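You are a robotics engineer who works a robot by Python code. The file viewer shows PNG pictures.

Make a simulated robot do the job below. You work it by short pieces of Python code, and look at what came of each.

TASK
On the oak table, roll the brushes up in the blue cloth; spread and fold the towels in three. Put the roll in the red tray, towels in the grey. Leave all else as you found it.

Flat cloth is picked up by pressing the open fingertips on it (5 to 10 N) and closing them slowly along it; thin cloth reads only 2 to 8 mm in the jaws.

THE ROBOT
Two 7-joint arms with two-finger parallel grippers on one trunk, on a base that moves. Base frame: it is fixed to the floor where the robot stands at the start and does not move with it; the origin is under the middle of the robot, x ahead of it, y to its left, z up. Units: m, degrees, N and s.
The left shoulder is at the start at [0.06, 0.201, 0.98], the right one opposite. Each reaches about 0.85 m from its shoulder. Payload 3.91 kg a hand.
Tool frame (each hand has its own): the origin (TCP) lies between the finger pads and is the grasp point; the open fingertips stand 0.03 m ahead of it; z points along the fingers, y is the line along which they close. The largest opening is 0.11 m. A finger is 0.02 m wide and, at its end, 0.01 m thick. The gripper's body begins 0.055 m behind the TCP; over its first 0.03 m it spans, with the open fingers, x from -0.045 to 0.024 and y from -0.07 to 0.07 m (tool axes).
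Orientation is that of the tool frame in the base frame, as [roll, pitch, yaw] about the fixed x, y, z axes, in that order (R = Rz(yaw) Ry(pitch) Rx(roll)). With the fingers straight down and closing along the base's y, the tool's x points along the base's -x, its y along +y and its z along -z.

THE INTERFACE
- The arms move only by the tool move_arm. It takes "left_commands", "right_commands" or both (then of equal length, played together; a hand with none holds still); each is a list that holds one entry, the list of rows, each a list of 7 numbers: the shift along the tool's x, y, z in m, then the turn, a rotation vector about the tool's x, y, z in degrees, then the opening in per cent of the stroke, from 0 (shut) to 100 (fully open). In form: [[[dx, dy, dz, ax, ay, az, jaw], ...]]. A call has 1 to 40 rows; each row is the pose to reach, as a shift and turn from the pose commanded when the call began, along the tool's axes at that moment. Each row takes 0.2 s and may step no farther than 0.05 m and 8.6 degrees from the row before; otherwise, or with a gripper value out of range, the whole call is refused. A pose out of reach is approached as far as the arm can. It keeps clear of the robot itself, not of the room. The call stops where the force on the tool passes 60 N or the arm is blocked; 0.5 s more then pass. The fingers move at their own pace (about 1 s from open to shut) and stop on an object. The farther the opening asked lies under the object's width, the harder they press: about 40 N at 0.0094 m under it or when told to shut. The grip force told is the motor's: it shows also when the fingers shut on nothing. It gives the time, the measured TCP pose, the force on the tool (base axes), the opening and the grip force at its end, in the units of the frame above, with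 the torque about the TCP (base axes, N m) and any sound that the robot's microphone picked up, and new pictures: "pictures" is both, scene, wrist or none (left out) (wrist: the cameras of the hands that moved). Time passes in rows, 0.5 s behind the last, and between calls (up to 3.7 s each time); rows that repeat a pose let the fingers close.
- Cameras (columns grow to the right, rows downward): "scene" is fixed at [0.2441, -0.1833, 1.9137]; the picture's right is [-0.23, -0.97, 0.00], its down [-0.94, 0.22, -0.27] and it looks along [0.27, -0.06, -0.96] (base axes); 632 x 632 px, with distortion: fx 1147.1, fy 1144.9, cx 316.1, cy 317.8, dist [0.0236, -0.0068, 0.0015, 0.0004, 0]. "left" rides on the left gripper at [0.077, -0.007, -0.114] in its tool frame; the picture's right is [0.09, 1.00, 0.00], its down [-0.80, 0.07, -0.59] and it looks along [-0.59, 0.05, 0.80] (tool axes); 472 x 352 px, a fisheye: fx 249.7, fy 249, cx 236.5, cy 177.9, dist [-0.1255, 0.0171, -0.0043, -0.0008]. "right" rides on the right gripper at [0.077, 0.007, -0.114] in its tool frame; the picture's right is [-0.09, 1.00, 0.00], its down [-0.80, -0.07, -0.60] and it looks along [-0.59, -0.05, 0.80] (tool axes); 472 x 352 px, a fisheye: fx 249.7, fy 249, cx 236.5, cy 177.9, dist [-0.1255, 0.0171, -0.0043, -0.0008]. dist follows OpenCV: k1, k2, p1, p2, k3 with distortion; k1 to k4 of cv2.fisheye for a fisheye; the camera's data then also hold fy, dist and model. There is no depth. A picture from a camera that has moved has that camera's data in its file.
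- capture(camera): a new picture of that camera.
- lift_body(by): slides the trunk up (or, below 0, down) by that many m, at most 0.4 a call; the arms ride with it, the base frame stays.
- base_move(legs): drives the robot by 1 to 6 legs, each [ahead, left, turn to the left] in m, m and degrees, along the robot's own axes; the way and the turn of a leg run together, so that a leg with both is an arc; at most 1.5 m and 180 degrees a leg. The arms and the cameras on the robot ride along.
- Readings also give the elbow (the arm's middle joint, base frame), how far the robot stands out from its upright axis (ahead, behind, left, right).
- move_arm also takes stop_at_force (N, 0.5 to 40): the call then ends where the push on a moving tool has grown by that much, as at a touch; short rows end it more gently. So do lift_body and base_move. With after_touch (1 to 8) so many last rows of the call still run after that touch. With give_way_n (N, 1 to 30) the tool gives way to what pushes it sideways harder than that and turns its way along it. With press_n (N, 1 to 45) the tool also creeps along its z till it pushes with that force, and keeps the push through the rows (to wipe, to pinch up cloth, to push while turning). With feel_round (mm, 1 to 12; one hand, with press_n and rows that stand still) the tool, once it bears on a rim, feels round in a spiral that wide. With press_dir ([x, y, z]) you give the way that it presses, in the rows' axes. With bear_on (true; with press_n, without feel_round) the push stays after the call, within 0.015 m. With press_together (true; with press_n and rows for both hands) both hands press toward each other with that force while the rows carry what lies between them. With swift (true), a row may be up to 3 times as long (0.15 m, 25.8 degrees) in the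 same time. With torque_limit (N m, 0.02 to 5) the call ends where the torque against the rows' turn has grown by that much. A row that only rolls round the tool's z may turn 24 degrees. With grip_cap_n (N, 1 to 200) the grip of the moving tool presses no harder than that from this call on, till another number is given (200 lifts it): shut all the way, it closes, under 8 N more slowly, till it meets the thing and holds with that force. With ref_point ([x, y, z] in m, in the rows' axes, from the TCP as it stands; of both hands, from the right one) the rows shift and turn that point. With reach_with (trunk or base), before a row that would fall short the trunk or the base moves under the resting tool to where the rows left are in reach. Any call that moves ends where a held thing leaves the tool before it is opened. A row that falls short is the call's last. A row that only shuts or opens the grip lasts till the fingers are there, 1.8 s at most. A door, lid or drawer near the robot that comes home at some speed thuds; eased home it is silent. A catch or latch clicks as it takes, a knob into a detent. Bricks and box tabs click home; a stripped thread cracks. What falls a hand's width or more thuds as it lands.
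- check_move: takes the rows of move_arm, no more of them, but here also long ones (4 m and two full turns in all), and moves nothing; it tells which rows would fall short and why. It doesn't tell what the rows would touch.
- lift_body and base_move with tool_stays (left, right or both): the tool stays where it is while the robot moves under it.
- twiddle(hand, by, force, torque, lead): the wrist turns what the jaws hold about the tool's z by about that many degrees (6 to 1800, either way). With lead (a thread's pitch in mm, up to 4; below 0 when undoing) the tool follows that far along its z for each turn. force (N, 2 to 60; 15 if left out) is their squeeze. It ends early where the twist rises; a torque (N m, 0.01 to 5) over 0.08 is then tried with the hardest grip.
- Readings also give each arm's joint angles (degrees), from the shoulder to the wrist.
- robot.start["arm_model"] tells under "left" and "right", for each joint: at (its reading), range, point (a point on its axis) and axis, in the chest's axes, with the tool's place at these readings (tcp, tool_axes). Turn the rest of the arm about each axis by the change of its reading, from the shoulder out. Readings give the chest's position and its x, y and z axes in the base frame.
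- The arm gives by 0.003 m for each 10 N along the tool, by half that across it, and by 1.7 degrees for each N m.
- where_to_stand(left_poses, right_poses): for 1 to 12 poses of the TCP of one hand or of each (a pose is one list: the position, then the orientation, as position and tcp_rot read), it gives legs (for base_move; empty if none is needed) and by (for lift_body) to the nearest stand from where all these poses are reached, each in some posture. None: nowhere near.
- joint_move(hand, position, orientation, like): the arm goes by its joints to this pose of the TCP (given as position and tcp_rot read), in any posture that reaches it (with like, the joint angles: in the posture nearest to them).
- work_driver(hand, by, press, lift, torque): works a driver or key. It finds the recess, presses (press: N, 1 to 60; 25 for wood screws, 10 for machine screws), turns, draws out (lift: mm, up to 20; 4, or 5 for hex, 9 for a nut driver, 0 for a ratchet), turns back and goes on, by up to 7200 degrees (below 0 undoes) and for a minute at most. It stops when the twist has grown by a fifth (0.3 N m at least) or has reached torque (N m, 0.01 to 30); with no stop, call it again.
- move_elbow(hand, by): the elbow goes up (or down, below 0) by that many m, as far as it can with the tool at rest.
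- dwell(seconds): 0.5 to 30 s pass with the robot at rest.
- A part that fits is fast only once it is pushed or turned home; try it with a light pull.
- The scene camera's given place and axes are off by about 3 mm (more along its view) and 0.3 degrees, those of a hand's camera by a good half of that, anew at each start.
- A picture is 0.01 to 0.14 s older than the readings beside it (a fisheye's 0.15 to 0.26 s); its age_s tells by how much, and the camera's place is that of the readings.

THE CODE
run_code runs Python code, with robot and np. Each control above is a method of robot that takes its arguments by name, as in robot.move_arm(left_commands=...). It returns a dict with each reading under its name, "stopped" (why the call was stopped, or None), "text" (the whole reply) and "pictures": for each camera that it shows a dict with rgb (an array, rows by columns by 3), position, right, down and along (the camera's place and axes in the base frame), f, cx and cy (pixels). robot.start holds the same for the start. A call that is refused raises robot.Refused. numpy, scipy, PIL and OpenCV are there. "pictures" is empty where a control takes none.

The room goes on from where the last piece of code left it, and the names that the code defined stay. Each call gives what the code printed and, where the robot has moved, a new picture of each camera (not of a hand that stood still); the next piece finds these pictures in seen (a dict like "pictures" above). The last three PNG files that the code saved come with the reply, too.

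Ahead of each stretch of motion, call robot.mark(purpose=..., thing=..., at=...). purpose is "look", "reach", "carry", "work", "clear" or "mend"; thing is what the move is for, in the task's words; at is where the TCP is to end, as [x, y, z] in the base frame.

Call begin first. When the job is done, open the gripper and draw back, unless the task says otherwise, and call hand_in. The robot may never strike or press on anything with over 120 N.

Request:
begin()

```text
The code runs in /workdir/runs/start0.
time_s: 0.0
left_position: [0.5139, -0.007, 0.9186]
left_tcp_rot: [-180.0, 0.0, 180.0]
left_ft_force: [0.0, 0.0, 0.0]
left_torque: [0.0, 0.0, 0.0]
left_grip_width: 0.11
left_grip_force: 0.0
left_joint angles: [-33.8, 47.7, -9.2, 74.4, -11.9, 67.9, 32.4]
left_elbow: [0.268, 0.149, 1.242]
right_position: [0.3364, -0.3888, 0.8966]
right_tcp_rot: [179.9, -0.1, -180.0]
right_ft_force: [0.0, 0.0, 0.0]
right_torque: [0.0, 0.0, 0.0]
right_grip_width: 0.11
right_grip_force: 0.0
right_joint angles: [22.5, 6.1, -3.7, 114.1, -22.2, 52.8, -13.6]
right_elbow: [0.093, -0.329, 1.291]
trunk travel left (down, up): [-0.424, 0.166]
robot x, y, heading: [0.0016, -0.0019, 0.1]
stands out: [0.56, 0.29, 0.3, 0.46]
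chest position: [0.0017, -0.001, 0.98]
chest axes: [[1.0, 0.0, -0.0017], [0.0, 1.0, 0.001], [0.0017, -0.001, 1.0]]
at 0 s; pictures: scene, right, left
```

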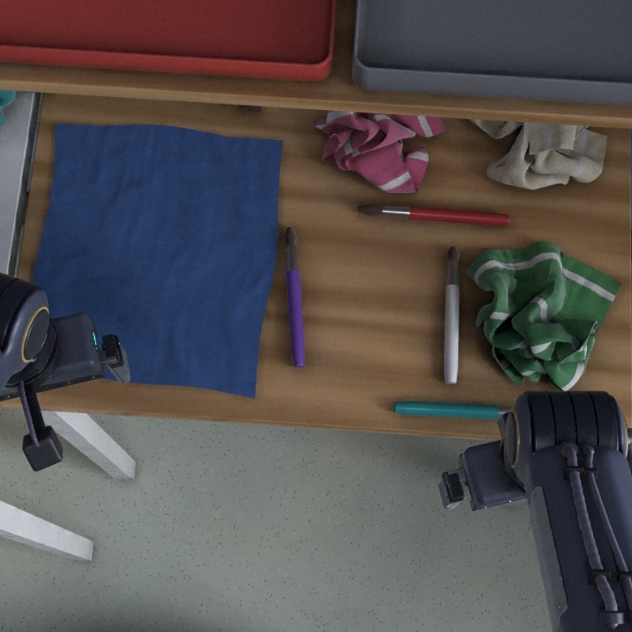

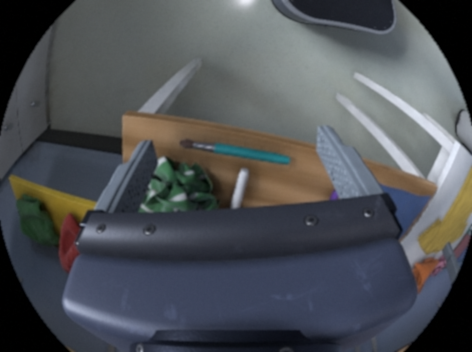

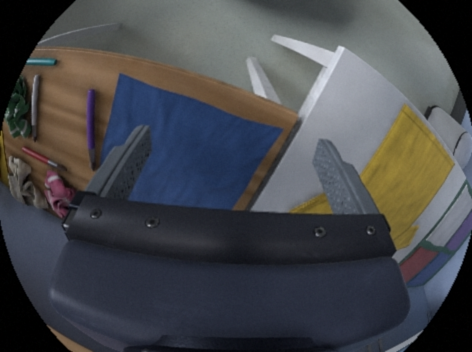

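```python
import json, cv2
from PIL import Image
s=robot.start
for k,v in s.items():
    if k=='pictures':
        for c,p in v.items():
            print(c,{kk:(vv if kk!='rgb' else vv.shape) for kk,vv in p.items()})
    else: print(k,v)
def save(img,name,sc=1,crop=None):
    im=Image.fromarray(np.asarray(img).astype(np.uint8))
    if crop: im=im.crop(crop)
    if sc!=1: im=im.resize((int(im.width*sc),int(im.height*sc)),Image.BICUBIC)
    im.save(name)
P=s['pictures']
save(P['scene']['rgb'],'s.png',2)
save(P['left']['rgb'],'l.png',2.5)
save(P['right']['rgb'],'r.png',2.5)
```

```text
stopped None
text time_s: 0.0
left_position: [0.5139, -0.007, 0.9186]
left_tcp_rot: [-180.0, 0.0, 180.0]
left_ft_force: [0.0, 0.0, 0.0]
left_torque: [0.0, 0.0, 0.0]
left_grip_width: 0.11
left_grip_force: 0.0
left_joint angles: [-33.8, 47.7, -9.2, 74.4, -11.9, 67.9, 32.4]
left_elbow: [0.268, 0.149, 1.242]
right_position: [0.3364, -0.3888, 0.8966]
right_tcp_rot: [179.9, -0.1, -180.0]
right_ft_force: [0.0, 0.0, 0.0]
right_torque: [0.0, 0.0, 0.0]
right_grip_width: 0.11
right_grip_force: 0.0
right_joint angles: [22.5, 6.1, -3.7, 114.1, -22.2, 52.8, -13.6]
right_elbow: [0.093, -0.329, 1.291]
trunk travel left (down, up): [-0.424, 0.166]
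robot x, y, heading: [0.0016, -0.0019, 0.1]
stands out: [0.56, 0.29, 0.3, 0.46]
chest position: [0.0017, -0.001, 0.98]
chest axes: [[1.0, 0.0, -0.0017], [0.0, 1.0, 0.001], [0.0017, -0.001, 1.0]]
time_s 0.0
left_position [0.5139, -0.007, 0.9186]
left_tcp_rot [-180.0, 0.0, 180.0]
left_ft_force [0.0, 0.0, 0.0]
left_torque [0.0, 0.0, 0.0]
left_grip_width 0.11
left_grip_force 0.0
left_joint angles [-33.8, 47.7, -9.2, 74.4, -11.9, 67.9, 32.4]
left_elbow [0.268, 0.149, 1.242]
right_position [0.3364, -0.3888, 0.8966]
right_tcp_rot [179.9, -0.1, -180.0]
right_ft_force [0.0, 0.0, 0.0]
right_torque [0.0, 0.0, 0.0]
right_grip_width 0.11
right_grip_force 0.0
right_joint angles [22.5, 6.1, -3.7, 114.1, -22.2, 52.8, -13.6]
right_elbow [0.093, -0.329, 1.291]
trunk travel left (down, up) [-0.424, 0.166]
robot x, y, heading [0.0016, -0.0019, 0.1]
stands out [0.56, 0.29, 0.3, 0.46]
chest position [0.0017, -0.001, 0.98]
chest axes [[1.0, 0.0, -0.0017], [0.0, 1.0, 0.001], [0.0017, -0.001, 1.0]]
scene {'position': array([ 0.2441, -0.1833,  1.9137]), 'right': array([-0.2315, -0.9728,  0.    ]), 'down': array([-0.936 ,  0.2227, -0.2727]), 'along': array([ 0.2652, -0.0631, -0.9621]), 'f': 1147.1, 'cx': 316.1, 'cy': 317.8, 'fy': 1144.9, 'dist': array([ 0.0236, -0.0068,  0.0015,  0.0004,  0.    ]), 'model': 'radial', 'age_s': 0.04, 'rgb': (632, 632, 3)}
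right {'position': array([ 0.2594, -0.3821,  1.0106]), 'right': array([0.0881, 0.9961, 0.0013]), 'down': array([ 0.8022, -0.0717,  0.5929]), 'along': array([ 0.5906, -0.0512, -0.8053]), 'f': 249.7, 'cx': 236.5, 'cy': 177.9, 'fy': 249.0, 'dist': array([-0.1255,  0.0171, -0.0043, -0.0008]), 'model': 'fisheye', 'age_s': 0.18, 'rgb': (352, 472, 3)}
left {'position': array([ 0.4372, -0.0134,  1.0333]), 'right': array([-8.880e-02,  9.961e-01,  3.000e-04]), 'down': array([0.8019, 0.0714, 0.5933]), 'along': array([ 0.5909,  0.053 , -0.8051]), 'f': 249.7, 'cx': 236.5, 'cy': 177.9, 'fy': 249.0, 'dist': array([-0.1255,  0.0171, -0.0043, -0.0008]), 'model': 'fisheye', 'age_s': 0.166, 'rgb': (352, 472, 3)}
arm_model {'left': {'at': [-33.79, 47.69, -9.24, 74.4, -11.85, 67.93, 32.4], 'range': [[-129.0, 129.0], [-84.0, 118.0], [-147.0, 147.0], [2.0, 152.0], [-164.0, 164.0], [-115.0, 115.0], [-172.0, 172.0]], 'point': [[0.0586, 0.147, -0.151], [0.0583, 0.2024, 0.0001], [0.1205, 0.1867, 0.0787], [0.2656, 0.1501, 0.2619], [0.3439, 0.1005, 0.2247], [0.5102, -0.0049, 0.1457], [0.5104, -0.005, 0.0757]], 'axis': [[-0.0016, 0.3438, 0.939], [0.5566, 0.7804, -0.2848], [-0.6133, 0.1547, -0.7746], [0.4594, 0.8676, -0.1904], [-0.7838, 0.4967, 0.3727], [0.5354, 0.8446, 0.0002], [-0.0029, 0.0016, 1.0]], 'slides': [False, False, False, False, False, False, False], 'tcp': [0.5107, -0.0052, -0.0593], 'tool_axes': [[-1.0, -0.0006, -0.0029], [-0.0005, 1.0, -0.0016], [0.0029, -0.0016, -1.0]]}, 'right': {'at': [22.47, 6.07, -3.66, 114.13, -22.18, 52.82, -13.63], 'range': [[-129.0, 129.0], [-84.0, 118.0], [-147.0, 147.0], [2.0, 152.0], [-164.0, 164.0], [-115.0, 115.0], [-172.0, 172.0]], 'point': [[0.0586, -0.1454, -0.1507], [0.0583, -0.2004, 0.0005], [0.0681, -0.2388, 0.0939], [0.0908, -0.3282, 0.3118], [0.1683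, -0.347, 0.2516], [0.3328, -0.387, 0.1238], [0.333, -0.387, 0.0538]], 'axis': [[0.0016, 0.342, -0.9397], [0.3816, 0.8684, 0.3167], [0.0962, -0.378, 0.9208], [0.4395, 0.8461, 0.3015], [0.7757, -0.1883, -0.6023], [0.2361, 0.9717, 0.0002], [0.0024, -0.0004, -1.0]], 'slides': [False, False, False, False, False, False, False], 'tcp': [0.3333, -0.3871, -0.0812], 'tool_axes': [[-1.0, 0.0004, -0.0024], [0.0004, 1.0, -0.0004], [0.0024, -0.0004, -1.0]]}}
at 0 s; pictures: s.png, l.png, r.png
```

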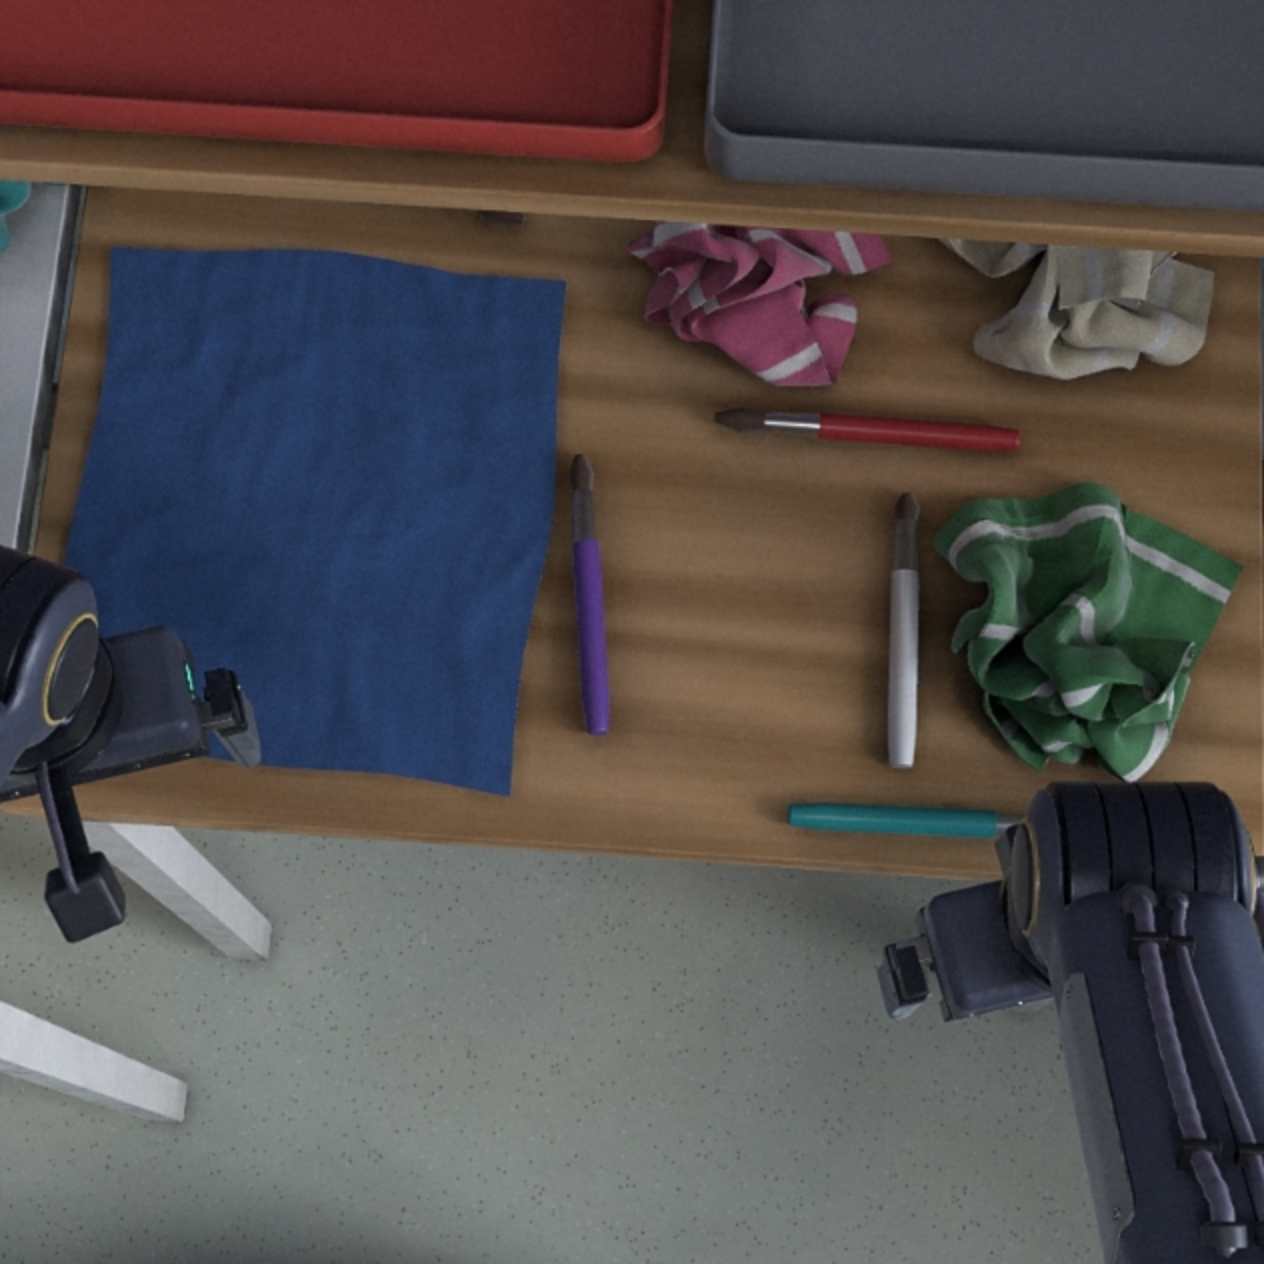

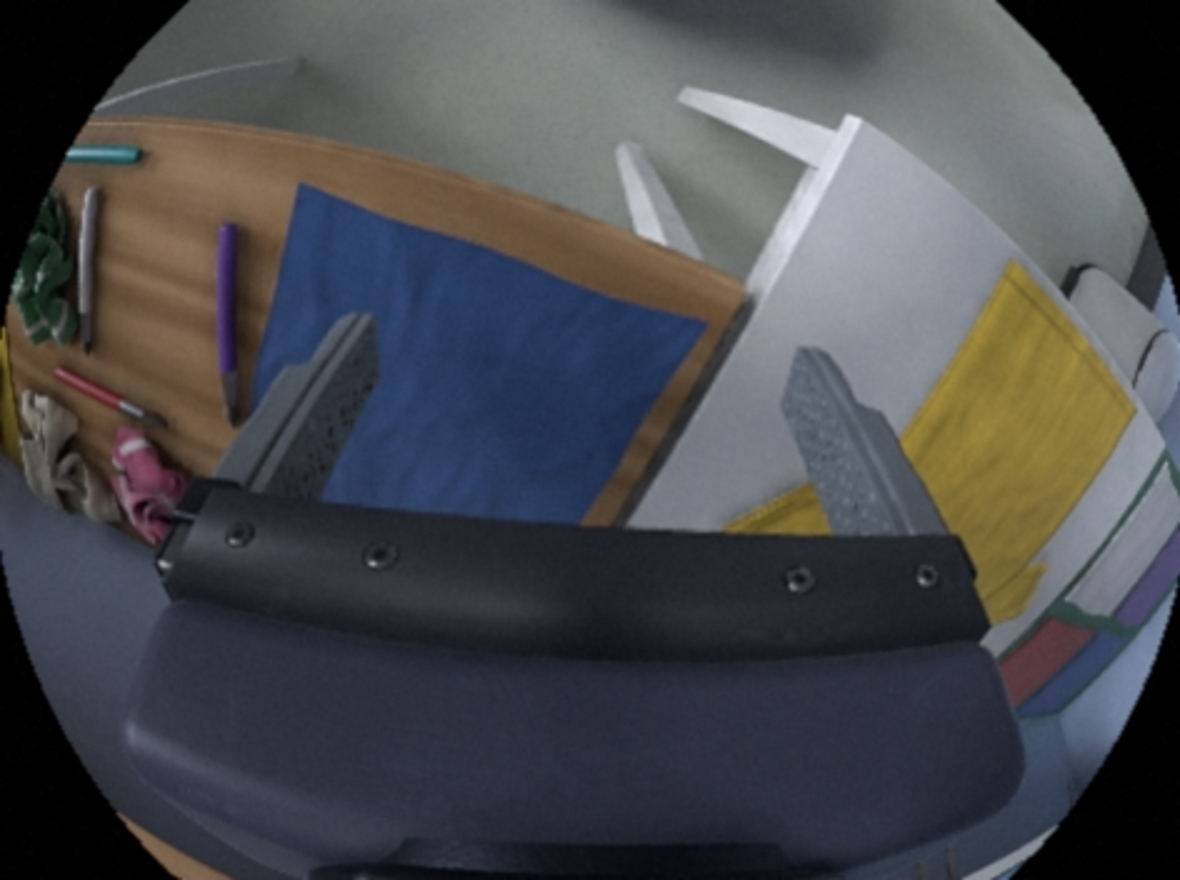

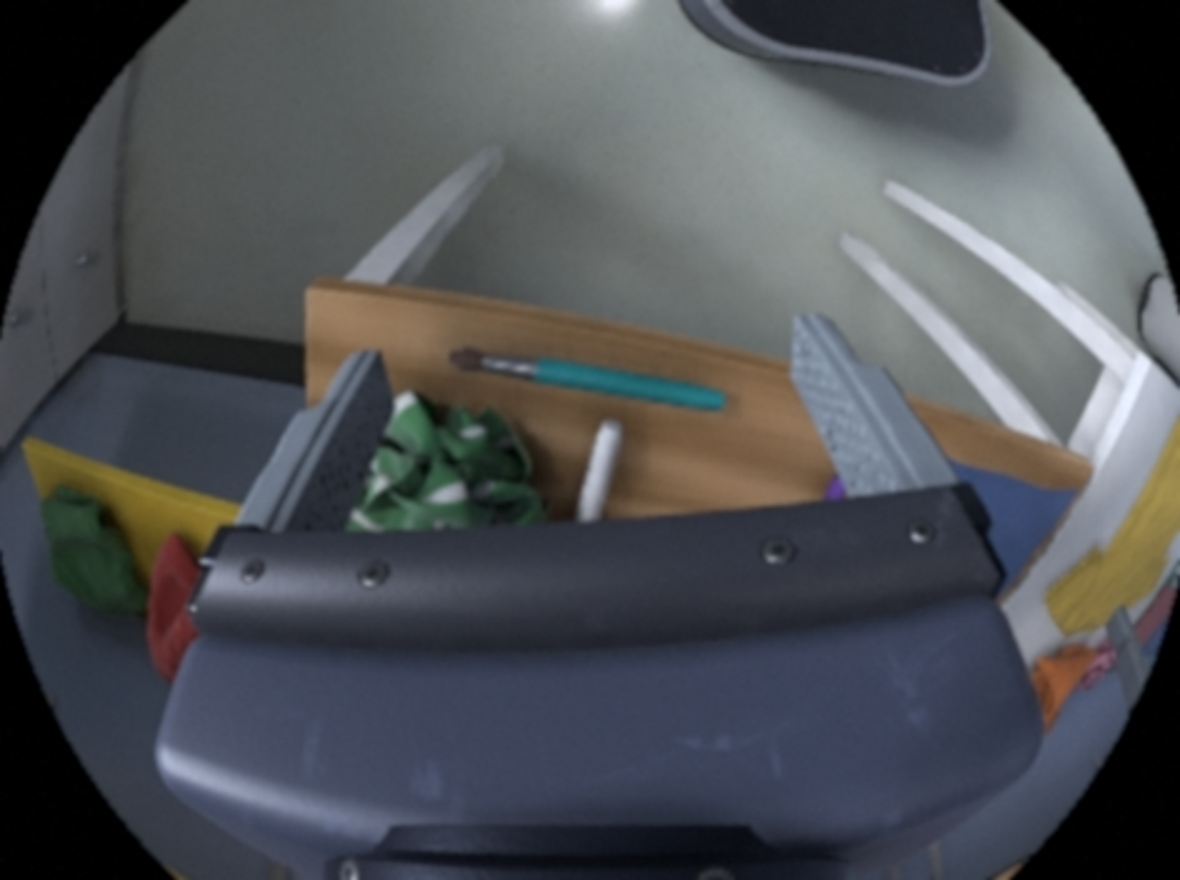

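```python
from scipy.spatial.transform import Rotation as Rot
def K(c): return np.array([[c['f'],0,c['cx']],[0,c.get('fy',c['f']),c['cy']],[0,0,1.]])
def Rc(c):
    M=np.array([c['right'],c['down'],c['along']],float).T
    u,_,vt=np.linalg.svd(M); return u@vt
def ray(c,u,v):
    p=np.array([[[u,v]]],float)
    if c['model']=='fisheye':
        k=c['dist']; x=(u-c['cx'])/c['f']; y=(v-c['cy'])/c['fy']; rd=np.hypot(x,y); th=rd
        for _ in range(50):
            f=th*(1+k[0]*th**2+k[1]*th**4+k[2]*th**6+k[3]*th**8)-rd
            df=1+3*k[0]*th**2+5*k[1]*th**4+7*k[2]*th**6+9*k[3]*th**8
            th-=f/df
        d=np.array([np.sin(th)*x/max(rd,1e-9),np.sin(th)*y/max(rd,1e-9),np.cos(th)])
    else:
        q=cv2.undistortPoints(p,K(c),np.array(c['dist'],float))[0,0]; d=np.array([q[0],q[1],1.])
    d=Rc(c)@d; return np.array(c['position'],float),d/np.linalg.norm(d)
def proj(c,X):
    X=np.asarray(X,float); sh=X.shape[:-1]; X=X.reshape(-1,3)
    Y=(X-c['position'])@Rc(c)
    if c['model']=='fisheye':
        k=c['dist']; r=np.hypot(Y[:,0],Y[:,1]); th=np.arctan2(r,Y[:,2]); th=np.minimum(th,1.45)
        td=th*(1+k[0]*th**2+k[1]*th**4+k[2]*th**6+k[3]*th**8)
        x=td*Y[:,0]/np.maximum(r,1e-9); y=td*Y[:,1]/np.maximum(r,1e-9)
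    else:
        k=c['dist']; a=Y[:,0]/Y[:,2]; b=Y[:,1]/Y[:,2]; r2=a*a+b*b; g=1+k[0]*r2+k[1]*r2**2+k[4]*r2**3
        x=a*g+2*k[2]*a*b+k[3]*(r2+2*a*a); y=b*g+k[2]*(r2+2*b*b)+2*k[3]*a*b
    return np.stack([c['f']*x+c['cx'],c['fy']*y+c['cy']],-1).reshape(sh+(2,))
def onz(c,u,v,z):
    o,d=ray(c,u,v); return o+d*(z-o[2])/d[2]
def tri(*obs):
    A=np.zeros((3,3));b=np.zeros(3);L=[]
    for c,u,v in obs:
        o,d=ray(c,u,v); M=np.eye(3)-np.outer(d,d); A+=M;b+=M@o;L.append((o,M))
    X=np.linalg.solve(A,b); return X.round(4),[round(float(np.linalg.norm(M@(X-o))),4) for o,M in L]
def h(u,v,s): return ((u+.5)/s-.5,(v+.5)/s-.5)
S,L,R=P['scene'],P['left'],P['right']
print('cloth near right corner',tri((S,*h(510,796,2)),(L,*h(301,183,2.5))))
print('purple end',tri((S,*h(598,733,2)),(L,*h(229,224,2.5))))
print('purple tip',tri((S,*h(581,455,2)),(L,*h(233,425,2.5))))
print('teal end',tri((S,*h(790,815,2)),(L,*h(142,155,2.5)),(R,*h(725,401,2.5))))
print('white end',tri((S,*h(901,766,2)),(L,*h(92,187,2.5)),(R,*h(611,422,2.5))))
print('red end',tri((S,*h(1019,439,2)),(L,*h(57,371,2.5))))
print('green corner',tri((S,*h(1130,781,2)),(R,*h(408,392,2.5))))
```

```text
cloth near right corner (array([ 0.5037, -0.1778,  0.707 ]), [0.0015, 0.0015])
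purple end (array([ 0.5242, -0.2314,  0.7135]), [0.0023, 0.0023])
purple tip (array([ 0.6823, -0.2598,  0.71  ]), [0.0029, 0.0029])
teal end (array([ 0.458 , -0.3211,  0.7071]), [0.0024, 0.0013, 0.0013])
white end (array([ 0.4685, -0.3878,  0.7081]), [0.0044, 0.0023, 0.0029])
red end (array([ 0.6337, -0.4984,  0.7127]), [0.0029, 0.0029])
green corner (array([ 0.4367, -0.5067,  0.7014]), [0.0021, 0.0021])
at 0 s; pictures: none, as the robot has not moved
```

```python
def ortho(c,z,x0=0.3,x1=1.0,y0=-0.75,y1=0.25,res=0.001,grid=0.05,name=None):
    xs=np.arange(x1,x0,-res); ys=np.arange(y1,y0,-res)
    X,Y=np.meshgrid(xs,ys,indexing='ij'); Pw=np.stack([X,Y,np.full_like(X,z)],-1)
    uv=proj(c,Pw).astype(np.float32)
    im=cv2.remap(np.ascontiguousarray(c['rgb']),uv[...,0],uv[...,1],cv2.INTER_CUBIC)
    if grid:
        ov=im.copy()
        for x in np.arange(np.ceil(x0/grid)*grid,x1+1e-9,grid):
            r=int(round((x1-x)/res)); cv2.line(ov,(0,r),(im.shape[1],r),(255,255,255),1)
        for y in np.arange(np.ceil(y0/grid)*grid,y1+1e-9,grid):
            q=int(round((y1-y)/res)); cv2.line(ov,(q,0),(q,im.shape[0]),(255,255,255),1)
        im=cv2.addWeighted(im,0.78,ov,0.22,0)
        for x in np.arange(np.ceil(x0/grid)*grid,x1+1e-9,grid):
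            r=int(round((x1-x)/res)); cv2.putText(im,'%.2f'%x,(2,r-2),0,0.4,(255,255,0),1)
        for y in np.arange(np.ceil(y0/grid)*grid,y1+1e-9,grid):
            q=int(round((y1-y)/res)); cv2.putText(im,'%.2f'%y,(q+2,12),0,0.4,(255,255,0),1)
    if name: Image.fromarray(im).save(name)
    return im
ortho(S,0.70,name='o1.png',res=0.0008);ortho(L,0.70,name='o2.png',y0=-0.7,y1=0.6,x1=1.2);ortho(R,0.70,name='o3.png',y0=-1.1,y1=0.2,x1=1.2)
for n,p in dict(fl=(88,186),l2=(30,555),f1=(0,820),f2=(1000,878),r=(1262,260),r2=(1262,780),c1=(111,248),c2=(565,281),c3=(510,796),c4=(66,560)).items(): print(n,onz(S,*h(*p,2),0.70).round(3))
print(onz(R,*h(308,287,2.5),0.70),onz(L,*h(745,288,2.5),0.70),onz(L,*h(706,324,2.5),0.70))
```

```text
fl [ 0.917 -0.018  0.7  ]
l2 [0.702 0.051 0.7  ]
f1 [0.557 0.091 0.7  ]
f2 [ 0.403 -0.422  0.7  ]
r [ 0.714 -0.667  0.7  ]
r2 [ 0.422 -0.574  0.7  ]
c1 [ 0.875 -0.024  0.7  ]
c2 [ 0.795 -0.274  0.7  ]
c3 [ 0.507 -0.178  0.7  ]
c4 [0.694 0.033 0.7  ]
[ 0.35750313 -0.55701766  0.7       ] [0.55897804 0.08787009 0.7       ] [0.58577191 0.06830728 0.7       ]
at 0 s; pictures: o1.png, o2.png, o3.png
```

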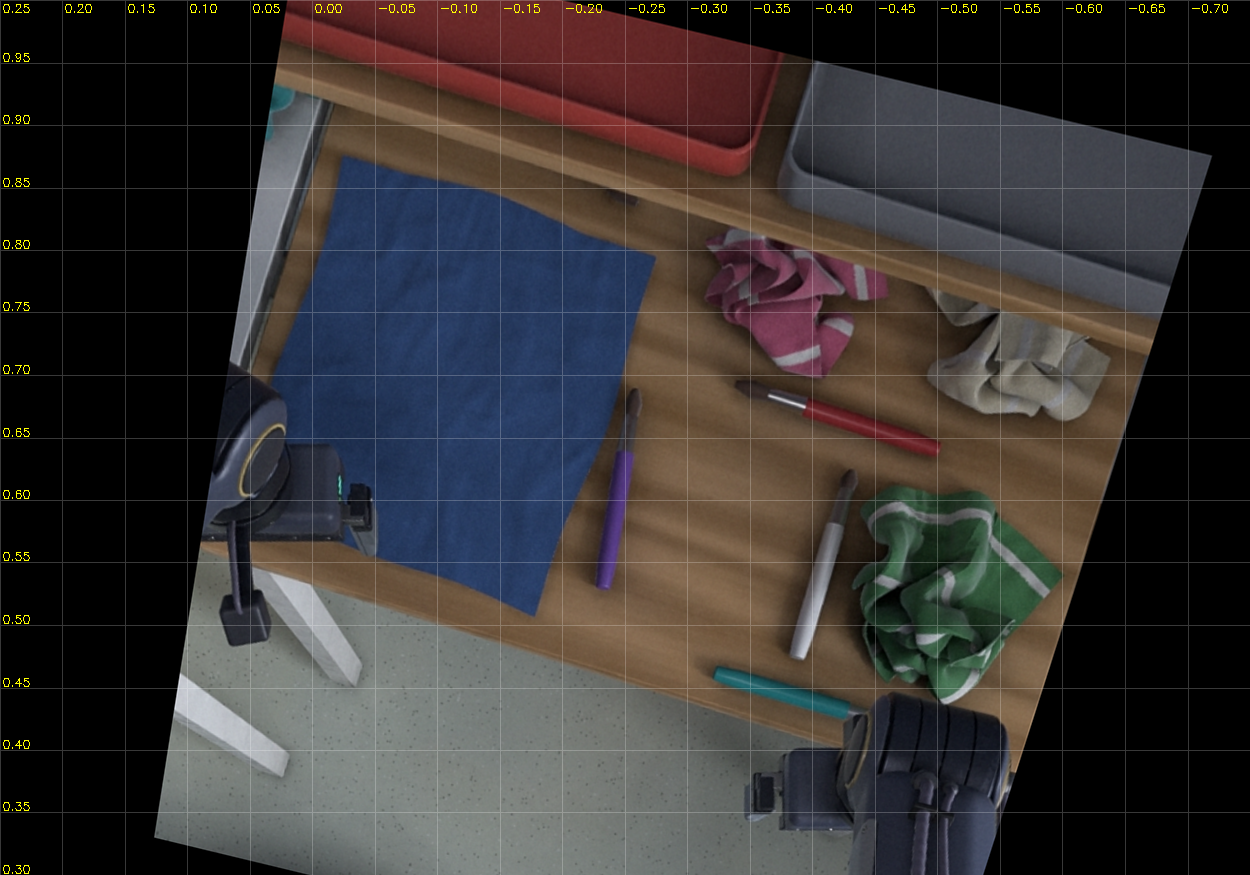

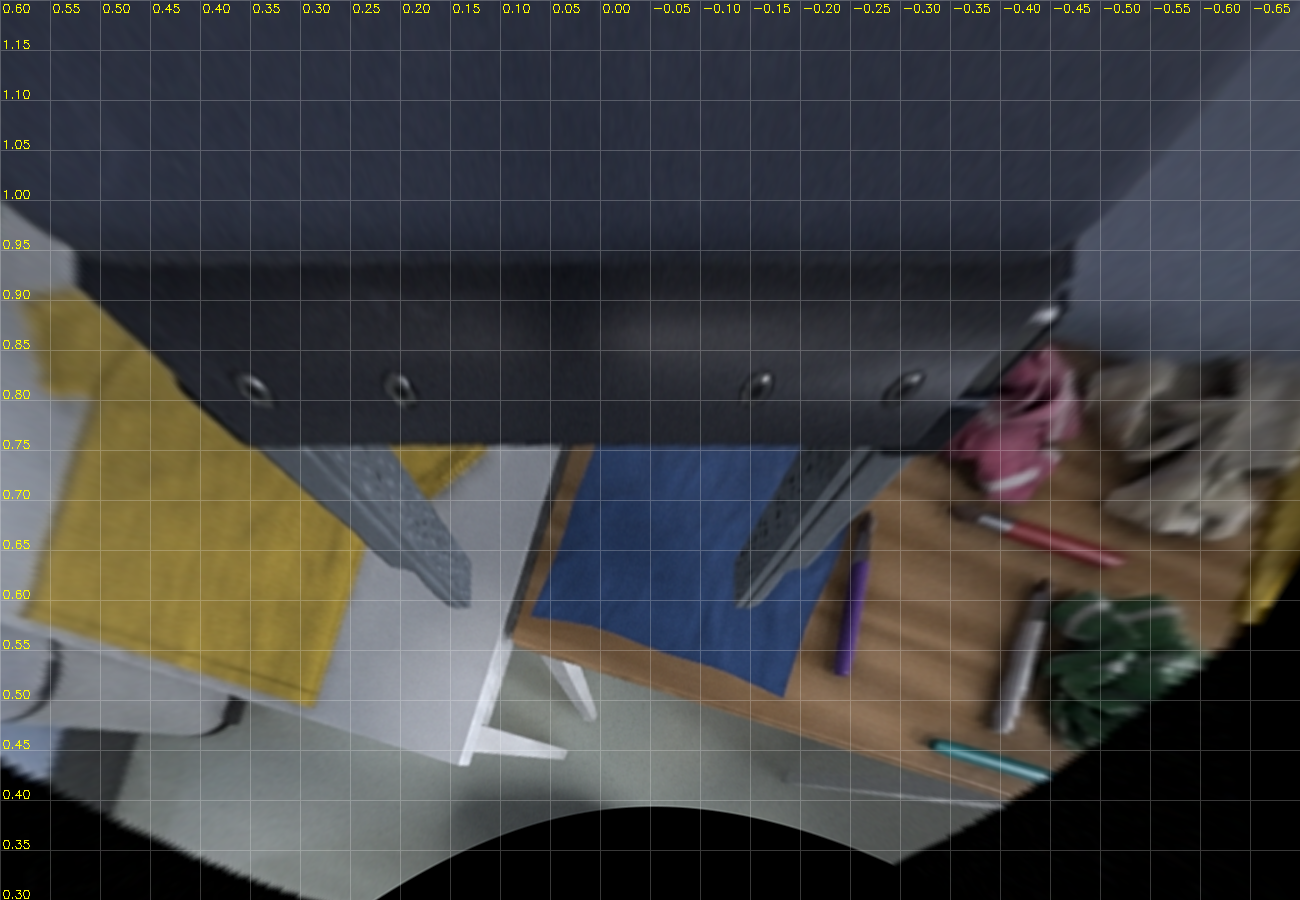

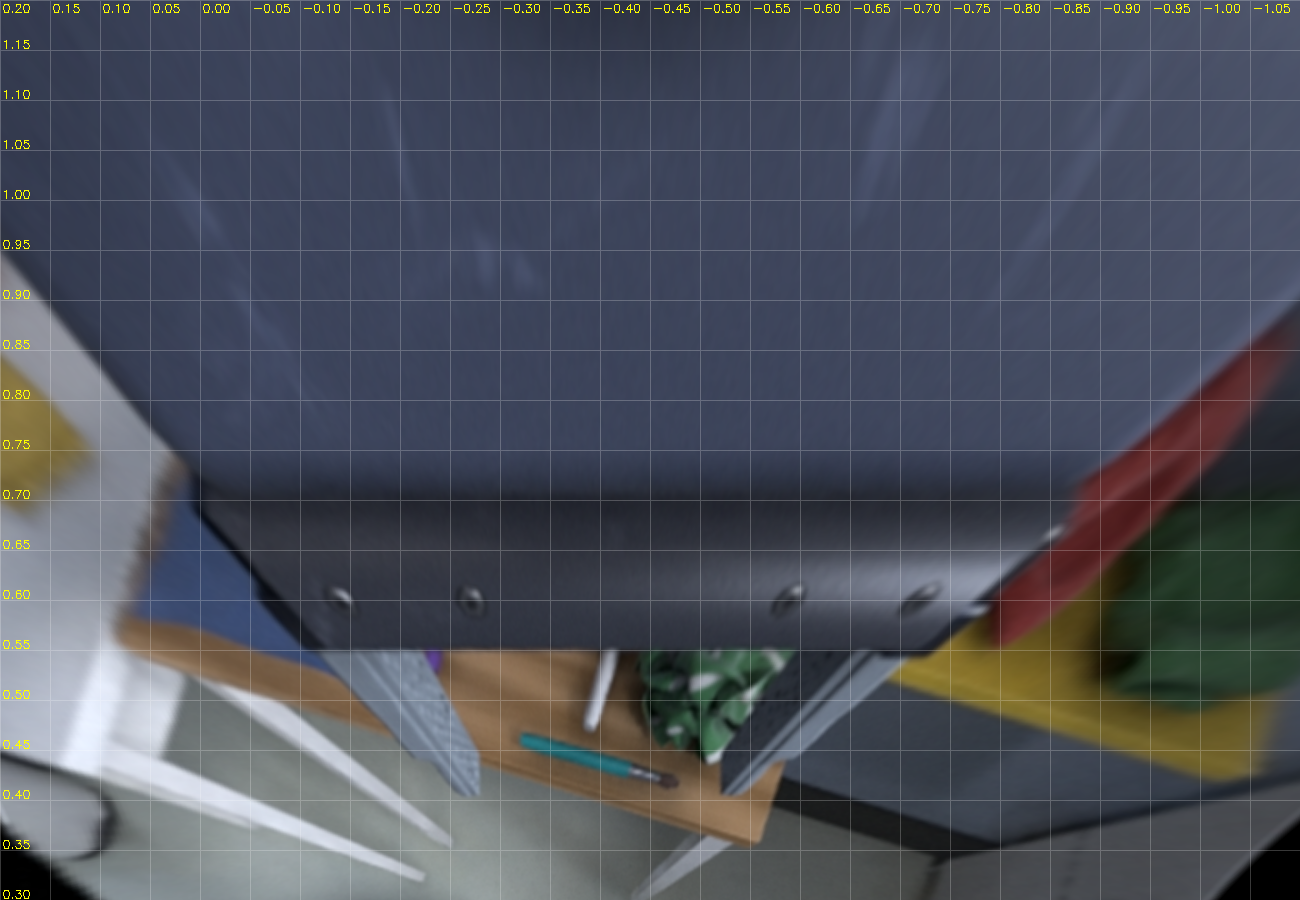

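```python
def bright(img,g=0.7): return (255*(img/255.)**g).astype(np.uint8)
save(bright(L['rgb']),'l.png',3,crop=(0,230,472,352))
save(bright(R['rgb']),'r.png',3,crop=(0,230,472,352))
save(bright(S['rgb']),'s.png',4,crop=(150,30,470,200))
for z in [0.9,1.0,1.1,1.2,1.3]:
    print(z,onz(S,*h(0,178,2),z).round(3),onz(S,*h(1262,255,2),z).round(3), onz(S,*h(660,120,2),z).round(3))
```

```text
0.9 [ 0.82  -0.004  0.9  ] [ 0.639 -0.588  0.9  ] [ 0.777 -0.324  0.9  ]
1.0 [ 0.764 -0.022  1.   ] [ 0.6   -0.548  1.   ] [ 0.724 -0.31   1.   ]
1.1 [ 0.707 -0.04   1.1  ] [ 0.561 -0.509  1.1  ] [ 0.672 -0.296  1.1  ]
1.2 [ 0.65  -0.057  1.2  ] [ 0.522 -0.469  1.2  ] [ 0.619 -0.282  1.2  ]
1.3 [ 0.593 -0.075  1.3  ] [ 0.483 -0.429  1.3  ] [ 0.567 -0.268  1.3  ]
at 0 s; pictures: l.png, r.png, s.png
```

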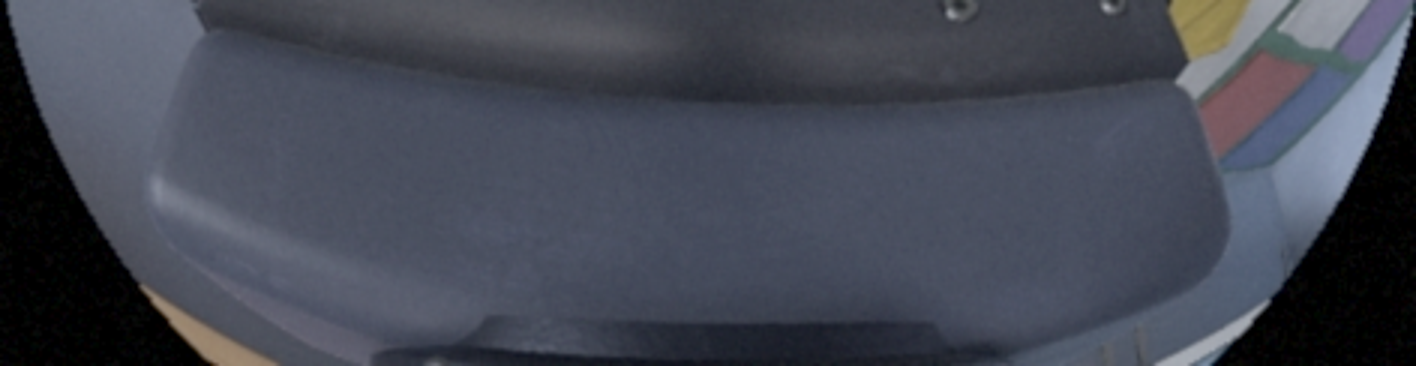

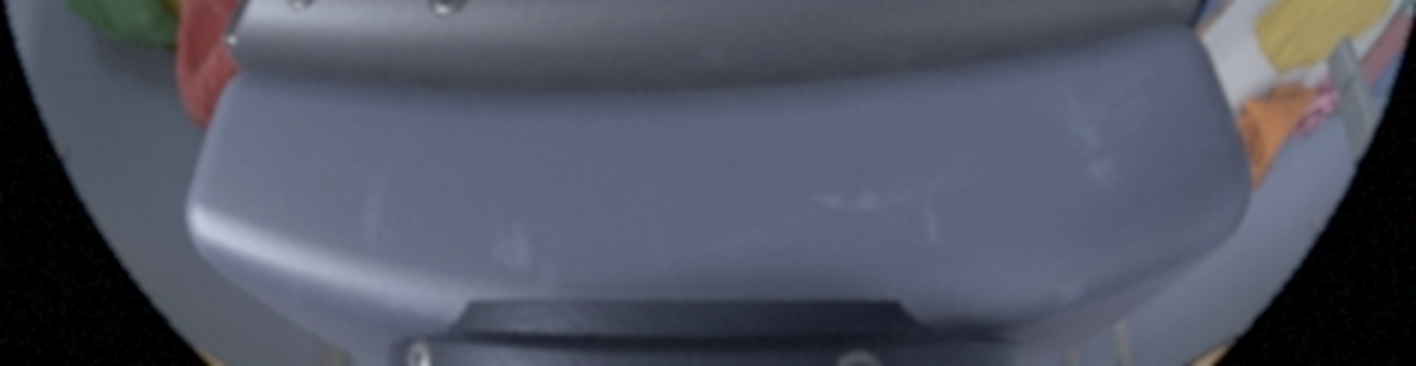

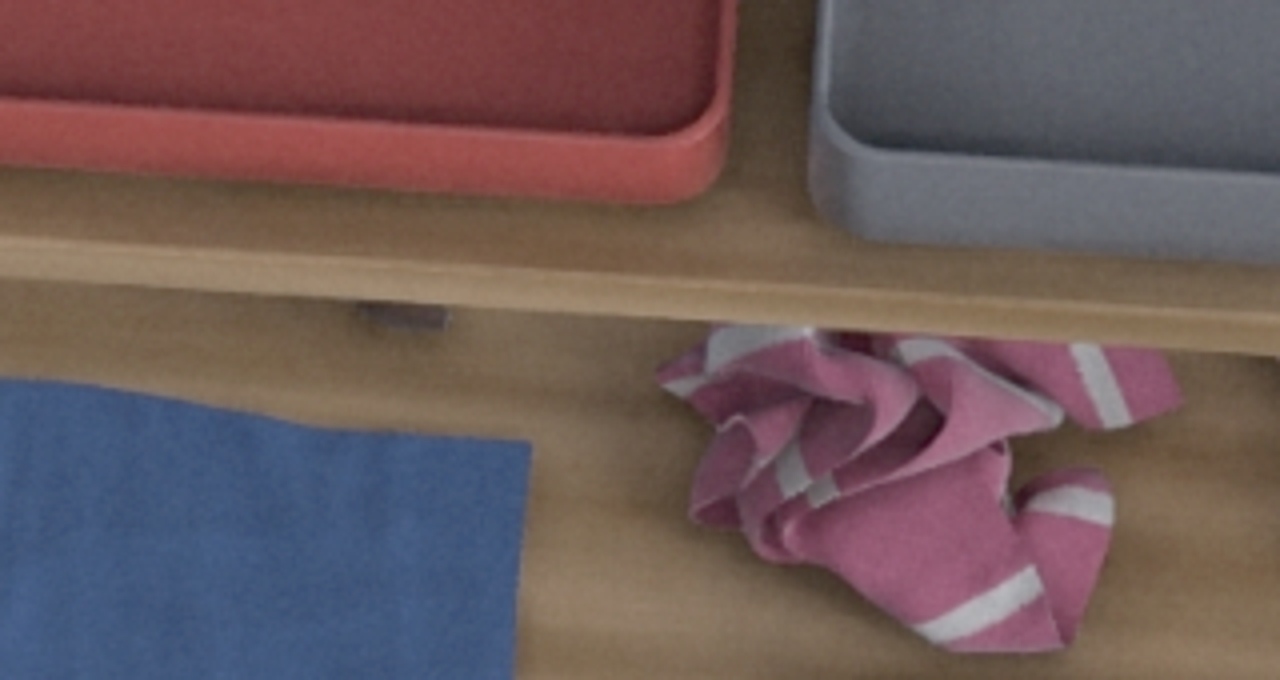

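```python
th=np.radians(-17.3)
EU=np.array([np.cos(th),np.sin(th),0]); EV=np.array([-np.sin(th),np.cos(th),0]); O=np.array([0.559,0.088,0])
def T2B(u,v,z=0): return O+EU*u+EV*v+np.array([0,0,z])
def B2T(X): X=np.asarray(X)-O; return np.stack([X@EU,X@EV,X[...,2]],-1)
def dT(d): return np.array([d@EU,d@EV,d[2]])
for nm,c,uv in [('L',L,(47.3,325.7)),('L',L,(92.3,351.5)),('Lr',L,(1270/3,230+300/3)),('Lr',L,(1150/3,230+365/3)),('R',R,(205/3,230+355/3)),('R',R,(1230/3,230+345/3)),('R',R,(1195/3,230+362/3)),('S',S,h(0,178,2)),('S',S,h(1262,255,2)),('Stop',S,h(0,158,2)),
   ('wall',L,h(150,545,2.5)),('wall',L,h(30,490,2.5))]:
    o,d=ray(c,*uv); o=B2T(o); d=dT(d); print(nm,o.round(3),d.round(3),'slope',round(d[2]/d[0],3),[ (u,round(o[2]+(u-o[0])*d[2]/d[0],3)) for u in (0.2,0.25,0.3,0.35,0.4,0.45,0.5)])
```

```text
L [-0.086 -0.133  1.033] [ 0.922 -0.387 -0.021] slope -0.023 [(0.2, np.float64(1.027)), (0.25, np.float64(1.026)), (0.3, np.float64(1.025)), (0.35, np.float64(1.023)), (0.4, np.float64(1.022)), (0.45, np.float64(1.021)), (0.5, np.float64(1.02))]
L [-0.086 -0.133  1.033] [ 0.982 -0.186 -0.024] slope -0.025 [(0.2, np.float64(1.026)), (0.25, np.float64(1.025)), (0.3, np.float64(1.024)), (0.35, np.float64(1.022)), (0.4, np.float64(1.021)), (0.45, np.float64(1.02)), (0.5, np.float64(1.019))]
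Lr [-0.086 -0.133  1.033] [ 0.394  0.919 -0.007] slope -0.018 [(0.2, np.float64(1.028)), (0.25, np.float64(1.027)), (0.3, np.float64(1.026)), (0.35, np.float64(1.026)), (0.4, np.float64(1.025)), (0.45, np.float64(1.024)), (0.5, np.float64(1.023))]
Lr [-0.086 -0.133  1.033] [ 0.557  0.83  -0.016] slope -0.03 [(0.2, np.float64(1.025)), (0.25, np.float64(1.023)), (0.3, np.float64(1.022)), (0.35, np.float64(1.02)), (0.4, np.float64(1.019)), (0.45, np.float64(1.017)), (0.5, np.float64(1.016))]
R [-0.146 -0.538  1.011] [ 0.892 -0.451  0.026] slope 0.029 [(0.2, np.float64(1.021)), (0.25, np.float64(1.022)), (0.3, np.float64(1.024)), (0.35, np.float64(1.025)), (0.4, np.float64(1.026)), (0.45, np.float64(1.028)), (0.5, np.float64(1.029))]
R [-0.146 -0.538  1.011] [0.605 0.796 0.027] slope 0.044 [(0.2, np.float64(1.026)), (0.25, np.float64(1.028)), (0.3, np.float64(1.03)), (0.35, np.float64(1.033)), (0.4, np.float64(1.035)), (0.45, np.float64(1.037)), (0.5, np.float64(1.039))]
R [-0.146 -0.538  1.011] [0.647 0.762 0.02 ] slope 0.032 [(0.2, np.float64(1.022)), (0.25, np.float64(1.023)), (0.3, np.float64(1.025)), (0.35, np.float64(1.026)), (0.4, np.float64(1.028)), (0.45, np.float64(1.029)), (0.5, np.float64(1.031))]
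S [-0.22  -0.353  1.914] [ 0.421  0.29  -0.859] slope -2.039 [(0.2, np.float64(1.057)), (0.25, np.float64(0.955)), (0.3, np.float64(0.853)), (0.35, np.float64(0.751)), (0.4, np.float64(0.649)), (0.45, np.float64(0.547)), (0.5, np.float64(0.445))]
S [-0.22  -0.353  1.914] [ 0.429 -0.232 -0.873] slope -2.036 [(0.2, np.float64(1.059)), (0.25, np.float64(0.957)), (0.3, np.float64(0.855)), (0.35, np.float64(0.753)), (0.4, np.float64(0.651)), (0.45, np.float64(0.55)), (0.5, np.float64(0.448))]
Stop [-0.22  -0.353  1.914] [ 0.429  0.29  -0.856] slope -1.996 [(0.2, np.float64(1.075)), (0.25, np.float64(0.975)), (0.3, np.float64(0.876)), (0.35, np.float64(0.776)), (0.4, np.float64(0.676)), (0.45, np.float64(0.576)), (0.5, np.float64(0.476))]
wall [-0.086 -0.133  1.033] [ 0.767 -0.427 -0.48 ] slope -0.626 [(0.2, np.float64(0.854)), (0.25, np.float64(0.823)), (0.3, np.float64(0.792)), (0.35, np.float64(0.76)), (0.4, np.float64(0.729)), (0.45, np.float64(0.698)), (0.5, np.float64(0.667))]
wall [-0.086 -0.133  1.033] [ 0.66  -0.65  -0.378] slope -0.573 [(0.2, np.float64(0.869)), (0.25, np.float64(0.841)), (0.3, np.float64(0.812)), (0.35, np.float64(0.783)), (0.4, np.float64(0.755)), (0.45, np.float64(0.726)), (0.5, np.float64(0.697))]
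at 0 s; pictures: none, as the robot has not moved
```

```python
def orthoT(c,z,u0=-0.1,u1=0.5,v0=-0.72,v1=0.06,res=0.0007,grid=0.05,name=None,g=0.8,al=0.15):
    us=np.arange(u1,u0,-res); vs=np.arange(v1,v0,-res)
    U,V=np.meshgrid(us,vs,indexing='ij'); Pw=O+U[...,None]*EU+V[...,None]*EV+np.array([0,0,z])
    uv=proj(c,Pw).astype(np.float32)
    im=cv2.remap(np.ascontiguousarray(bright(c['rgb'],g)),uv[...,0],uv[...,1],cv2.INTER_CUBIC)
    if grid:
        ov=im.copy(); ug=np.arange(np.ceil(u0/grid-1e-6)*grid,u1+1e-9,grid); vg=np.arange(np.ceil(v0/grid-1e-6)*grid,v1+1e-9,grid)
        for x in ug:
            r=int(round((u1-x)/res)); cv2.line(ov,(0,r),(im.shape[1],r),(255,255,255),1)
        for y in vg:
            q=int(round((v1-y)/res)); cv2.line(ov,(q,0),(q,im.shape[0]),(255,255,255),1)
        im=cv2.addWeighted(im,1-al,ov,al,0)
        for x in ug:
            r=int(round((u1-x)/res)); cv2.putText(im,'%.2f'%x,(2,r-2),0,0.4,(255,255,0),1)
        for y in vg:
            q=int(round((v1-y)/res)); cv2.putText(im,'%.2f'%y,(q+2,12),0,0.4,(255,255,0),1)
    if name: Image.fromarray(im).save(name)
    return im
orthoT(S,0.706,name='o1.png',res=0.0006)
a=orthoT(R,0.0,u0=-0.9,u1=0.4,v0=-1.1,v1=0.4,res=0.0025,grid=0.1); b=orthoT(L,0.0,u0=-0.9,u1=0.4,v0=-1.1,v1=0.4,res=0.0025,grid=0.1)
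Image.fromarray(np.hstack([a,b])).save('o2.png')
orthoT(S,1.07,name='o3.png',u0=0.1,res=0.0007)
print('white leg',B2T(onz(S,*h(185,1100,2),0)),'oak leg',B2T(onz(S,*h(265,945,2),0)), 'robot',B2T([0,0,0]))
print('white corner',B2T(tri((L,*h(853,117,2.5)),(R,*h(1140,357,2.5)))[0]))
print('oak right leg',B2T(onz(R,*h(495,152,2.5),0)))
for p in [(690,15),(780,60),(950,83),(985,55)]: print([onz(R,*h(*p,2.5),z).round(3) for z in (0.1,0.2,0.3)])
```

```text
white leg [-9.80508552e-02  2.28947466e-02 -2.22044605e-16] oak leg [ 0.03259471 -0.02795573  0.        ] robot [-0.5075423 -0.2502515  0.       ]
white corner [-0.13127908  0.01661243  0.6815    ]
oak right leg [ 0.0298294  -0.66072738  0.        ]
[array([ 0.168, -0.231,  0.1  ]), array([ 0.178, -0.247,  0.2  ]), array([ 0.188, -0.264,  0.3  ])]
[array([ 0.24 , -0.098,  0.1  ]), array([ 0.242, -0.129,  0.2  ]), array([ 0.244, -0.161,  0.3  ])]
[array([0.223, 0.228, 0.1  ]), array([0.227, 0.161, 0.2  ]), array([0.231, 0.094, 0.3  ])]
[array([0.135, 0.326, 0.1  ]), array([0.149, 0.248, 0.2  ]), array([0.162, 0.17 , 0.3  ])]
at 0 s; pictures: o1.png, o2.png, o3.png
```

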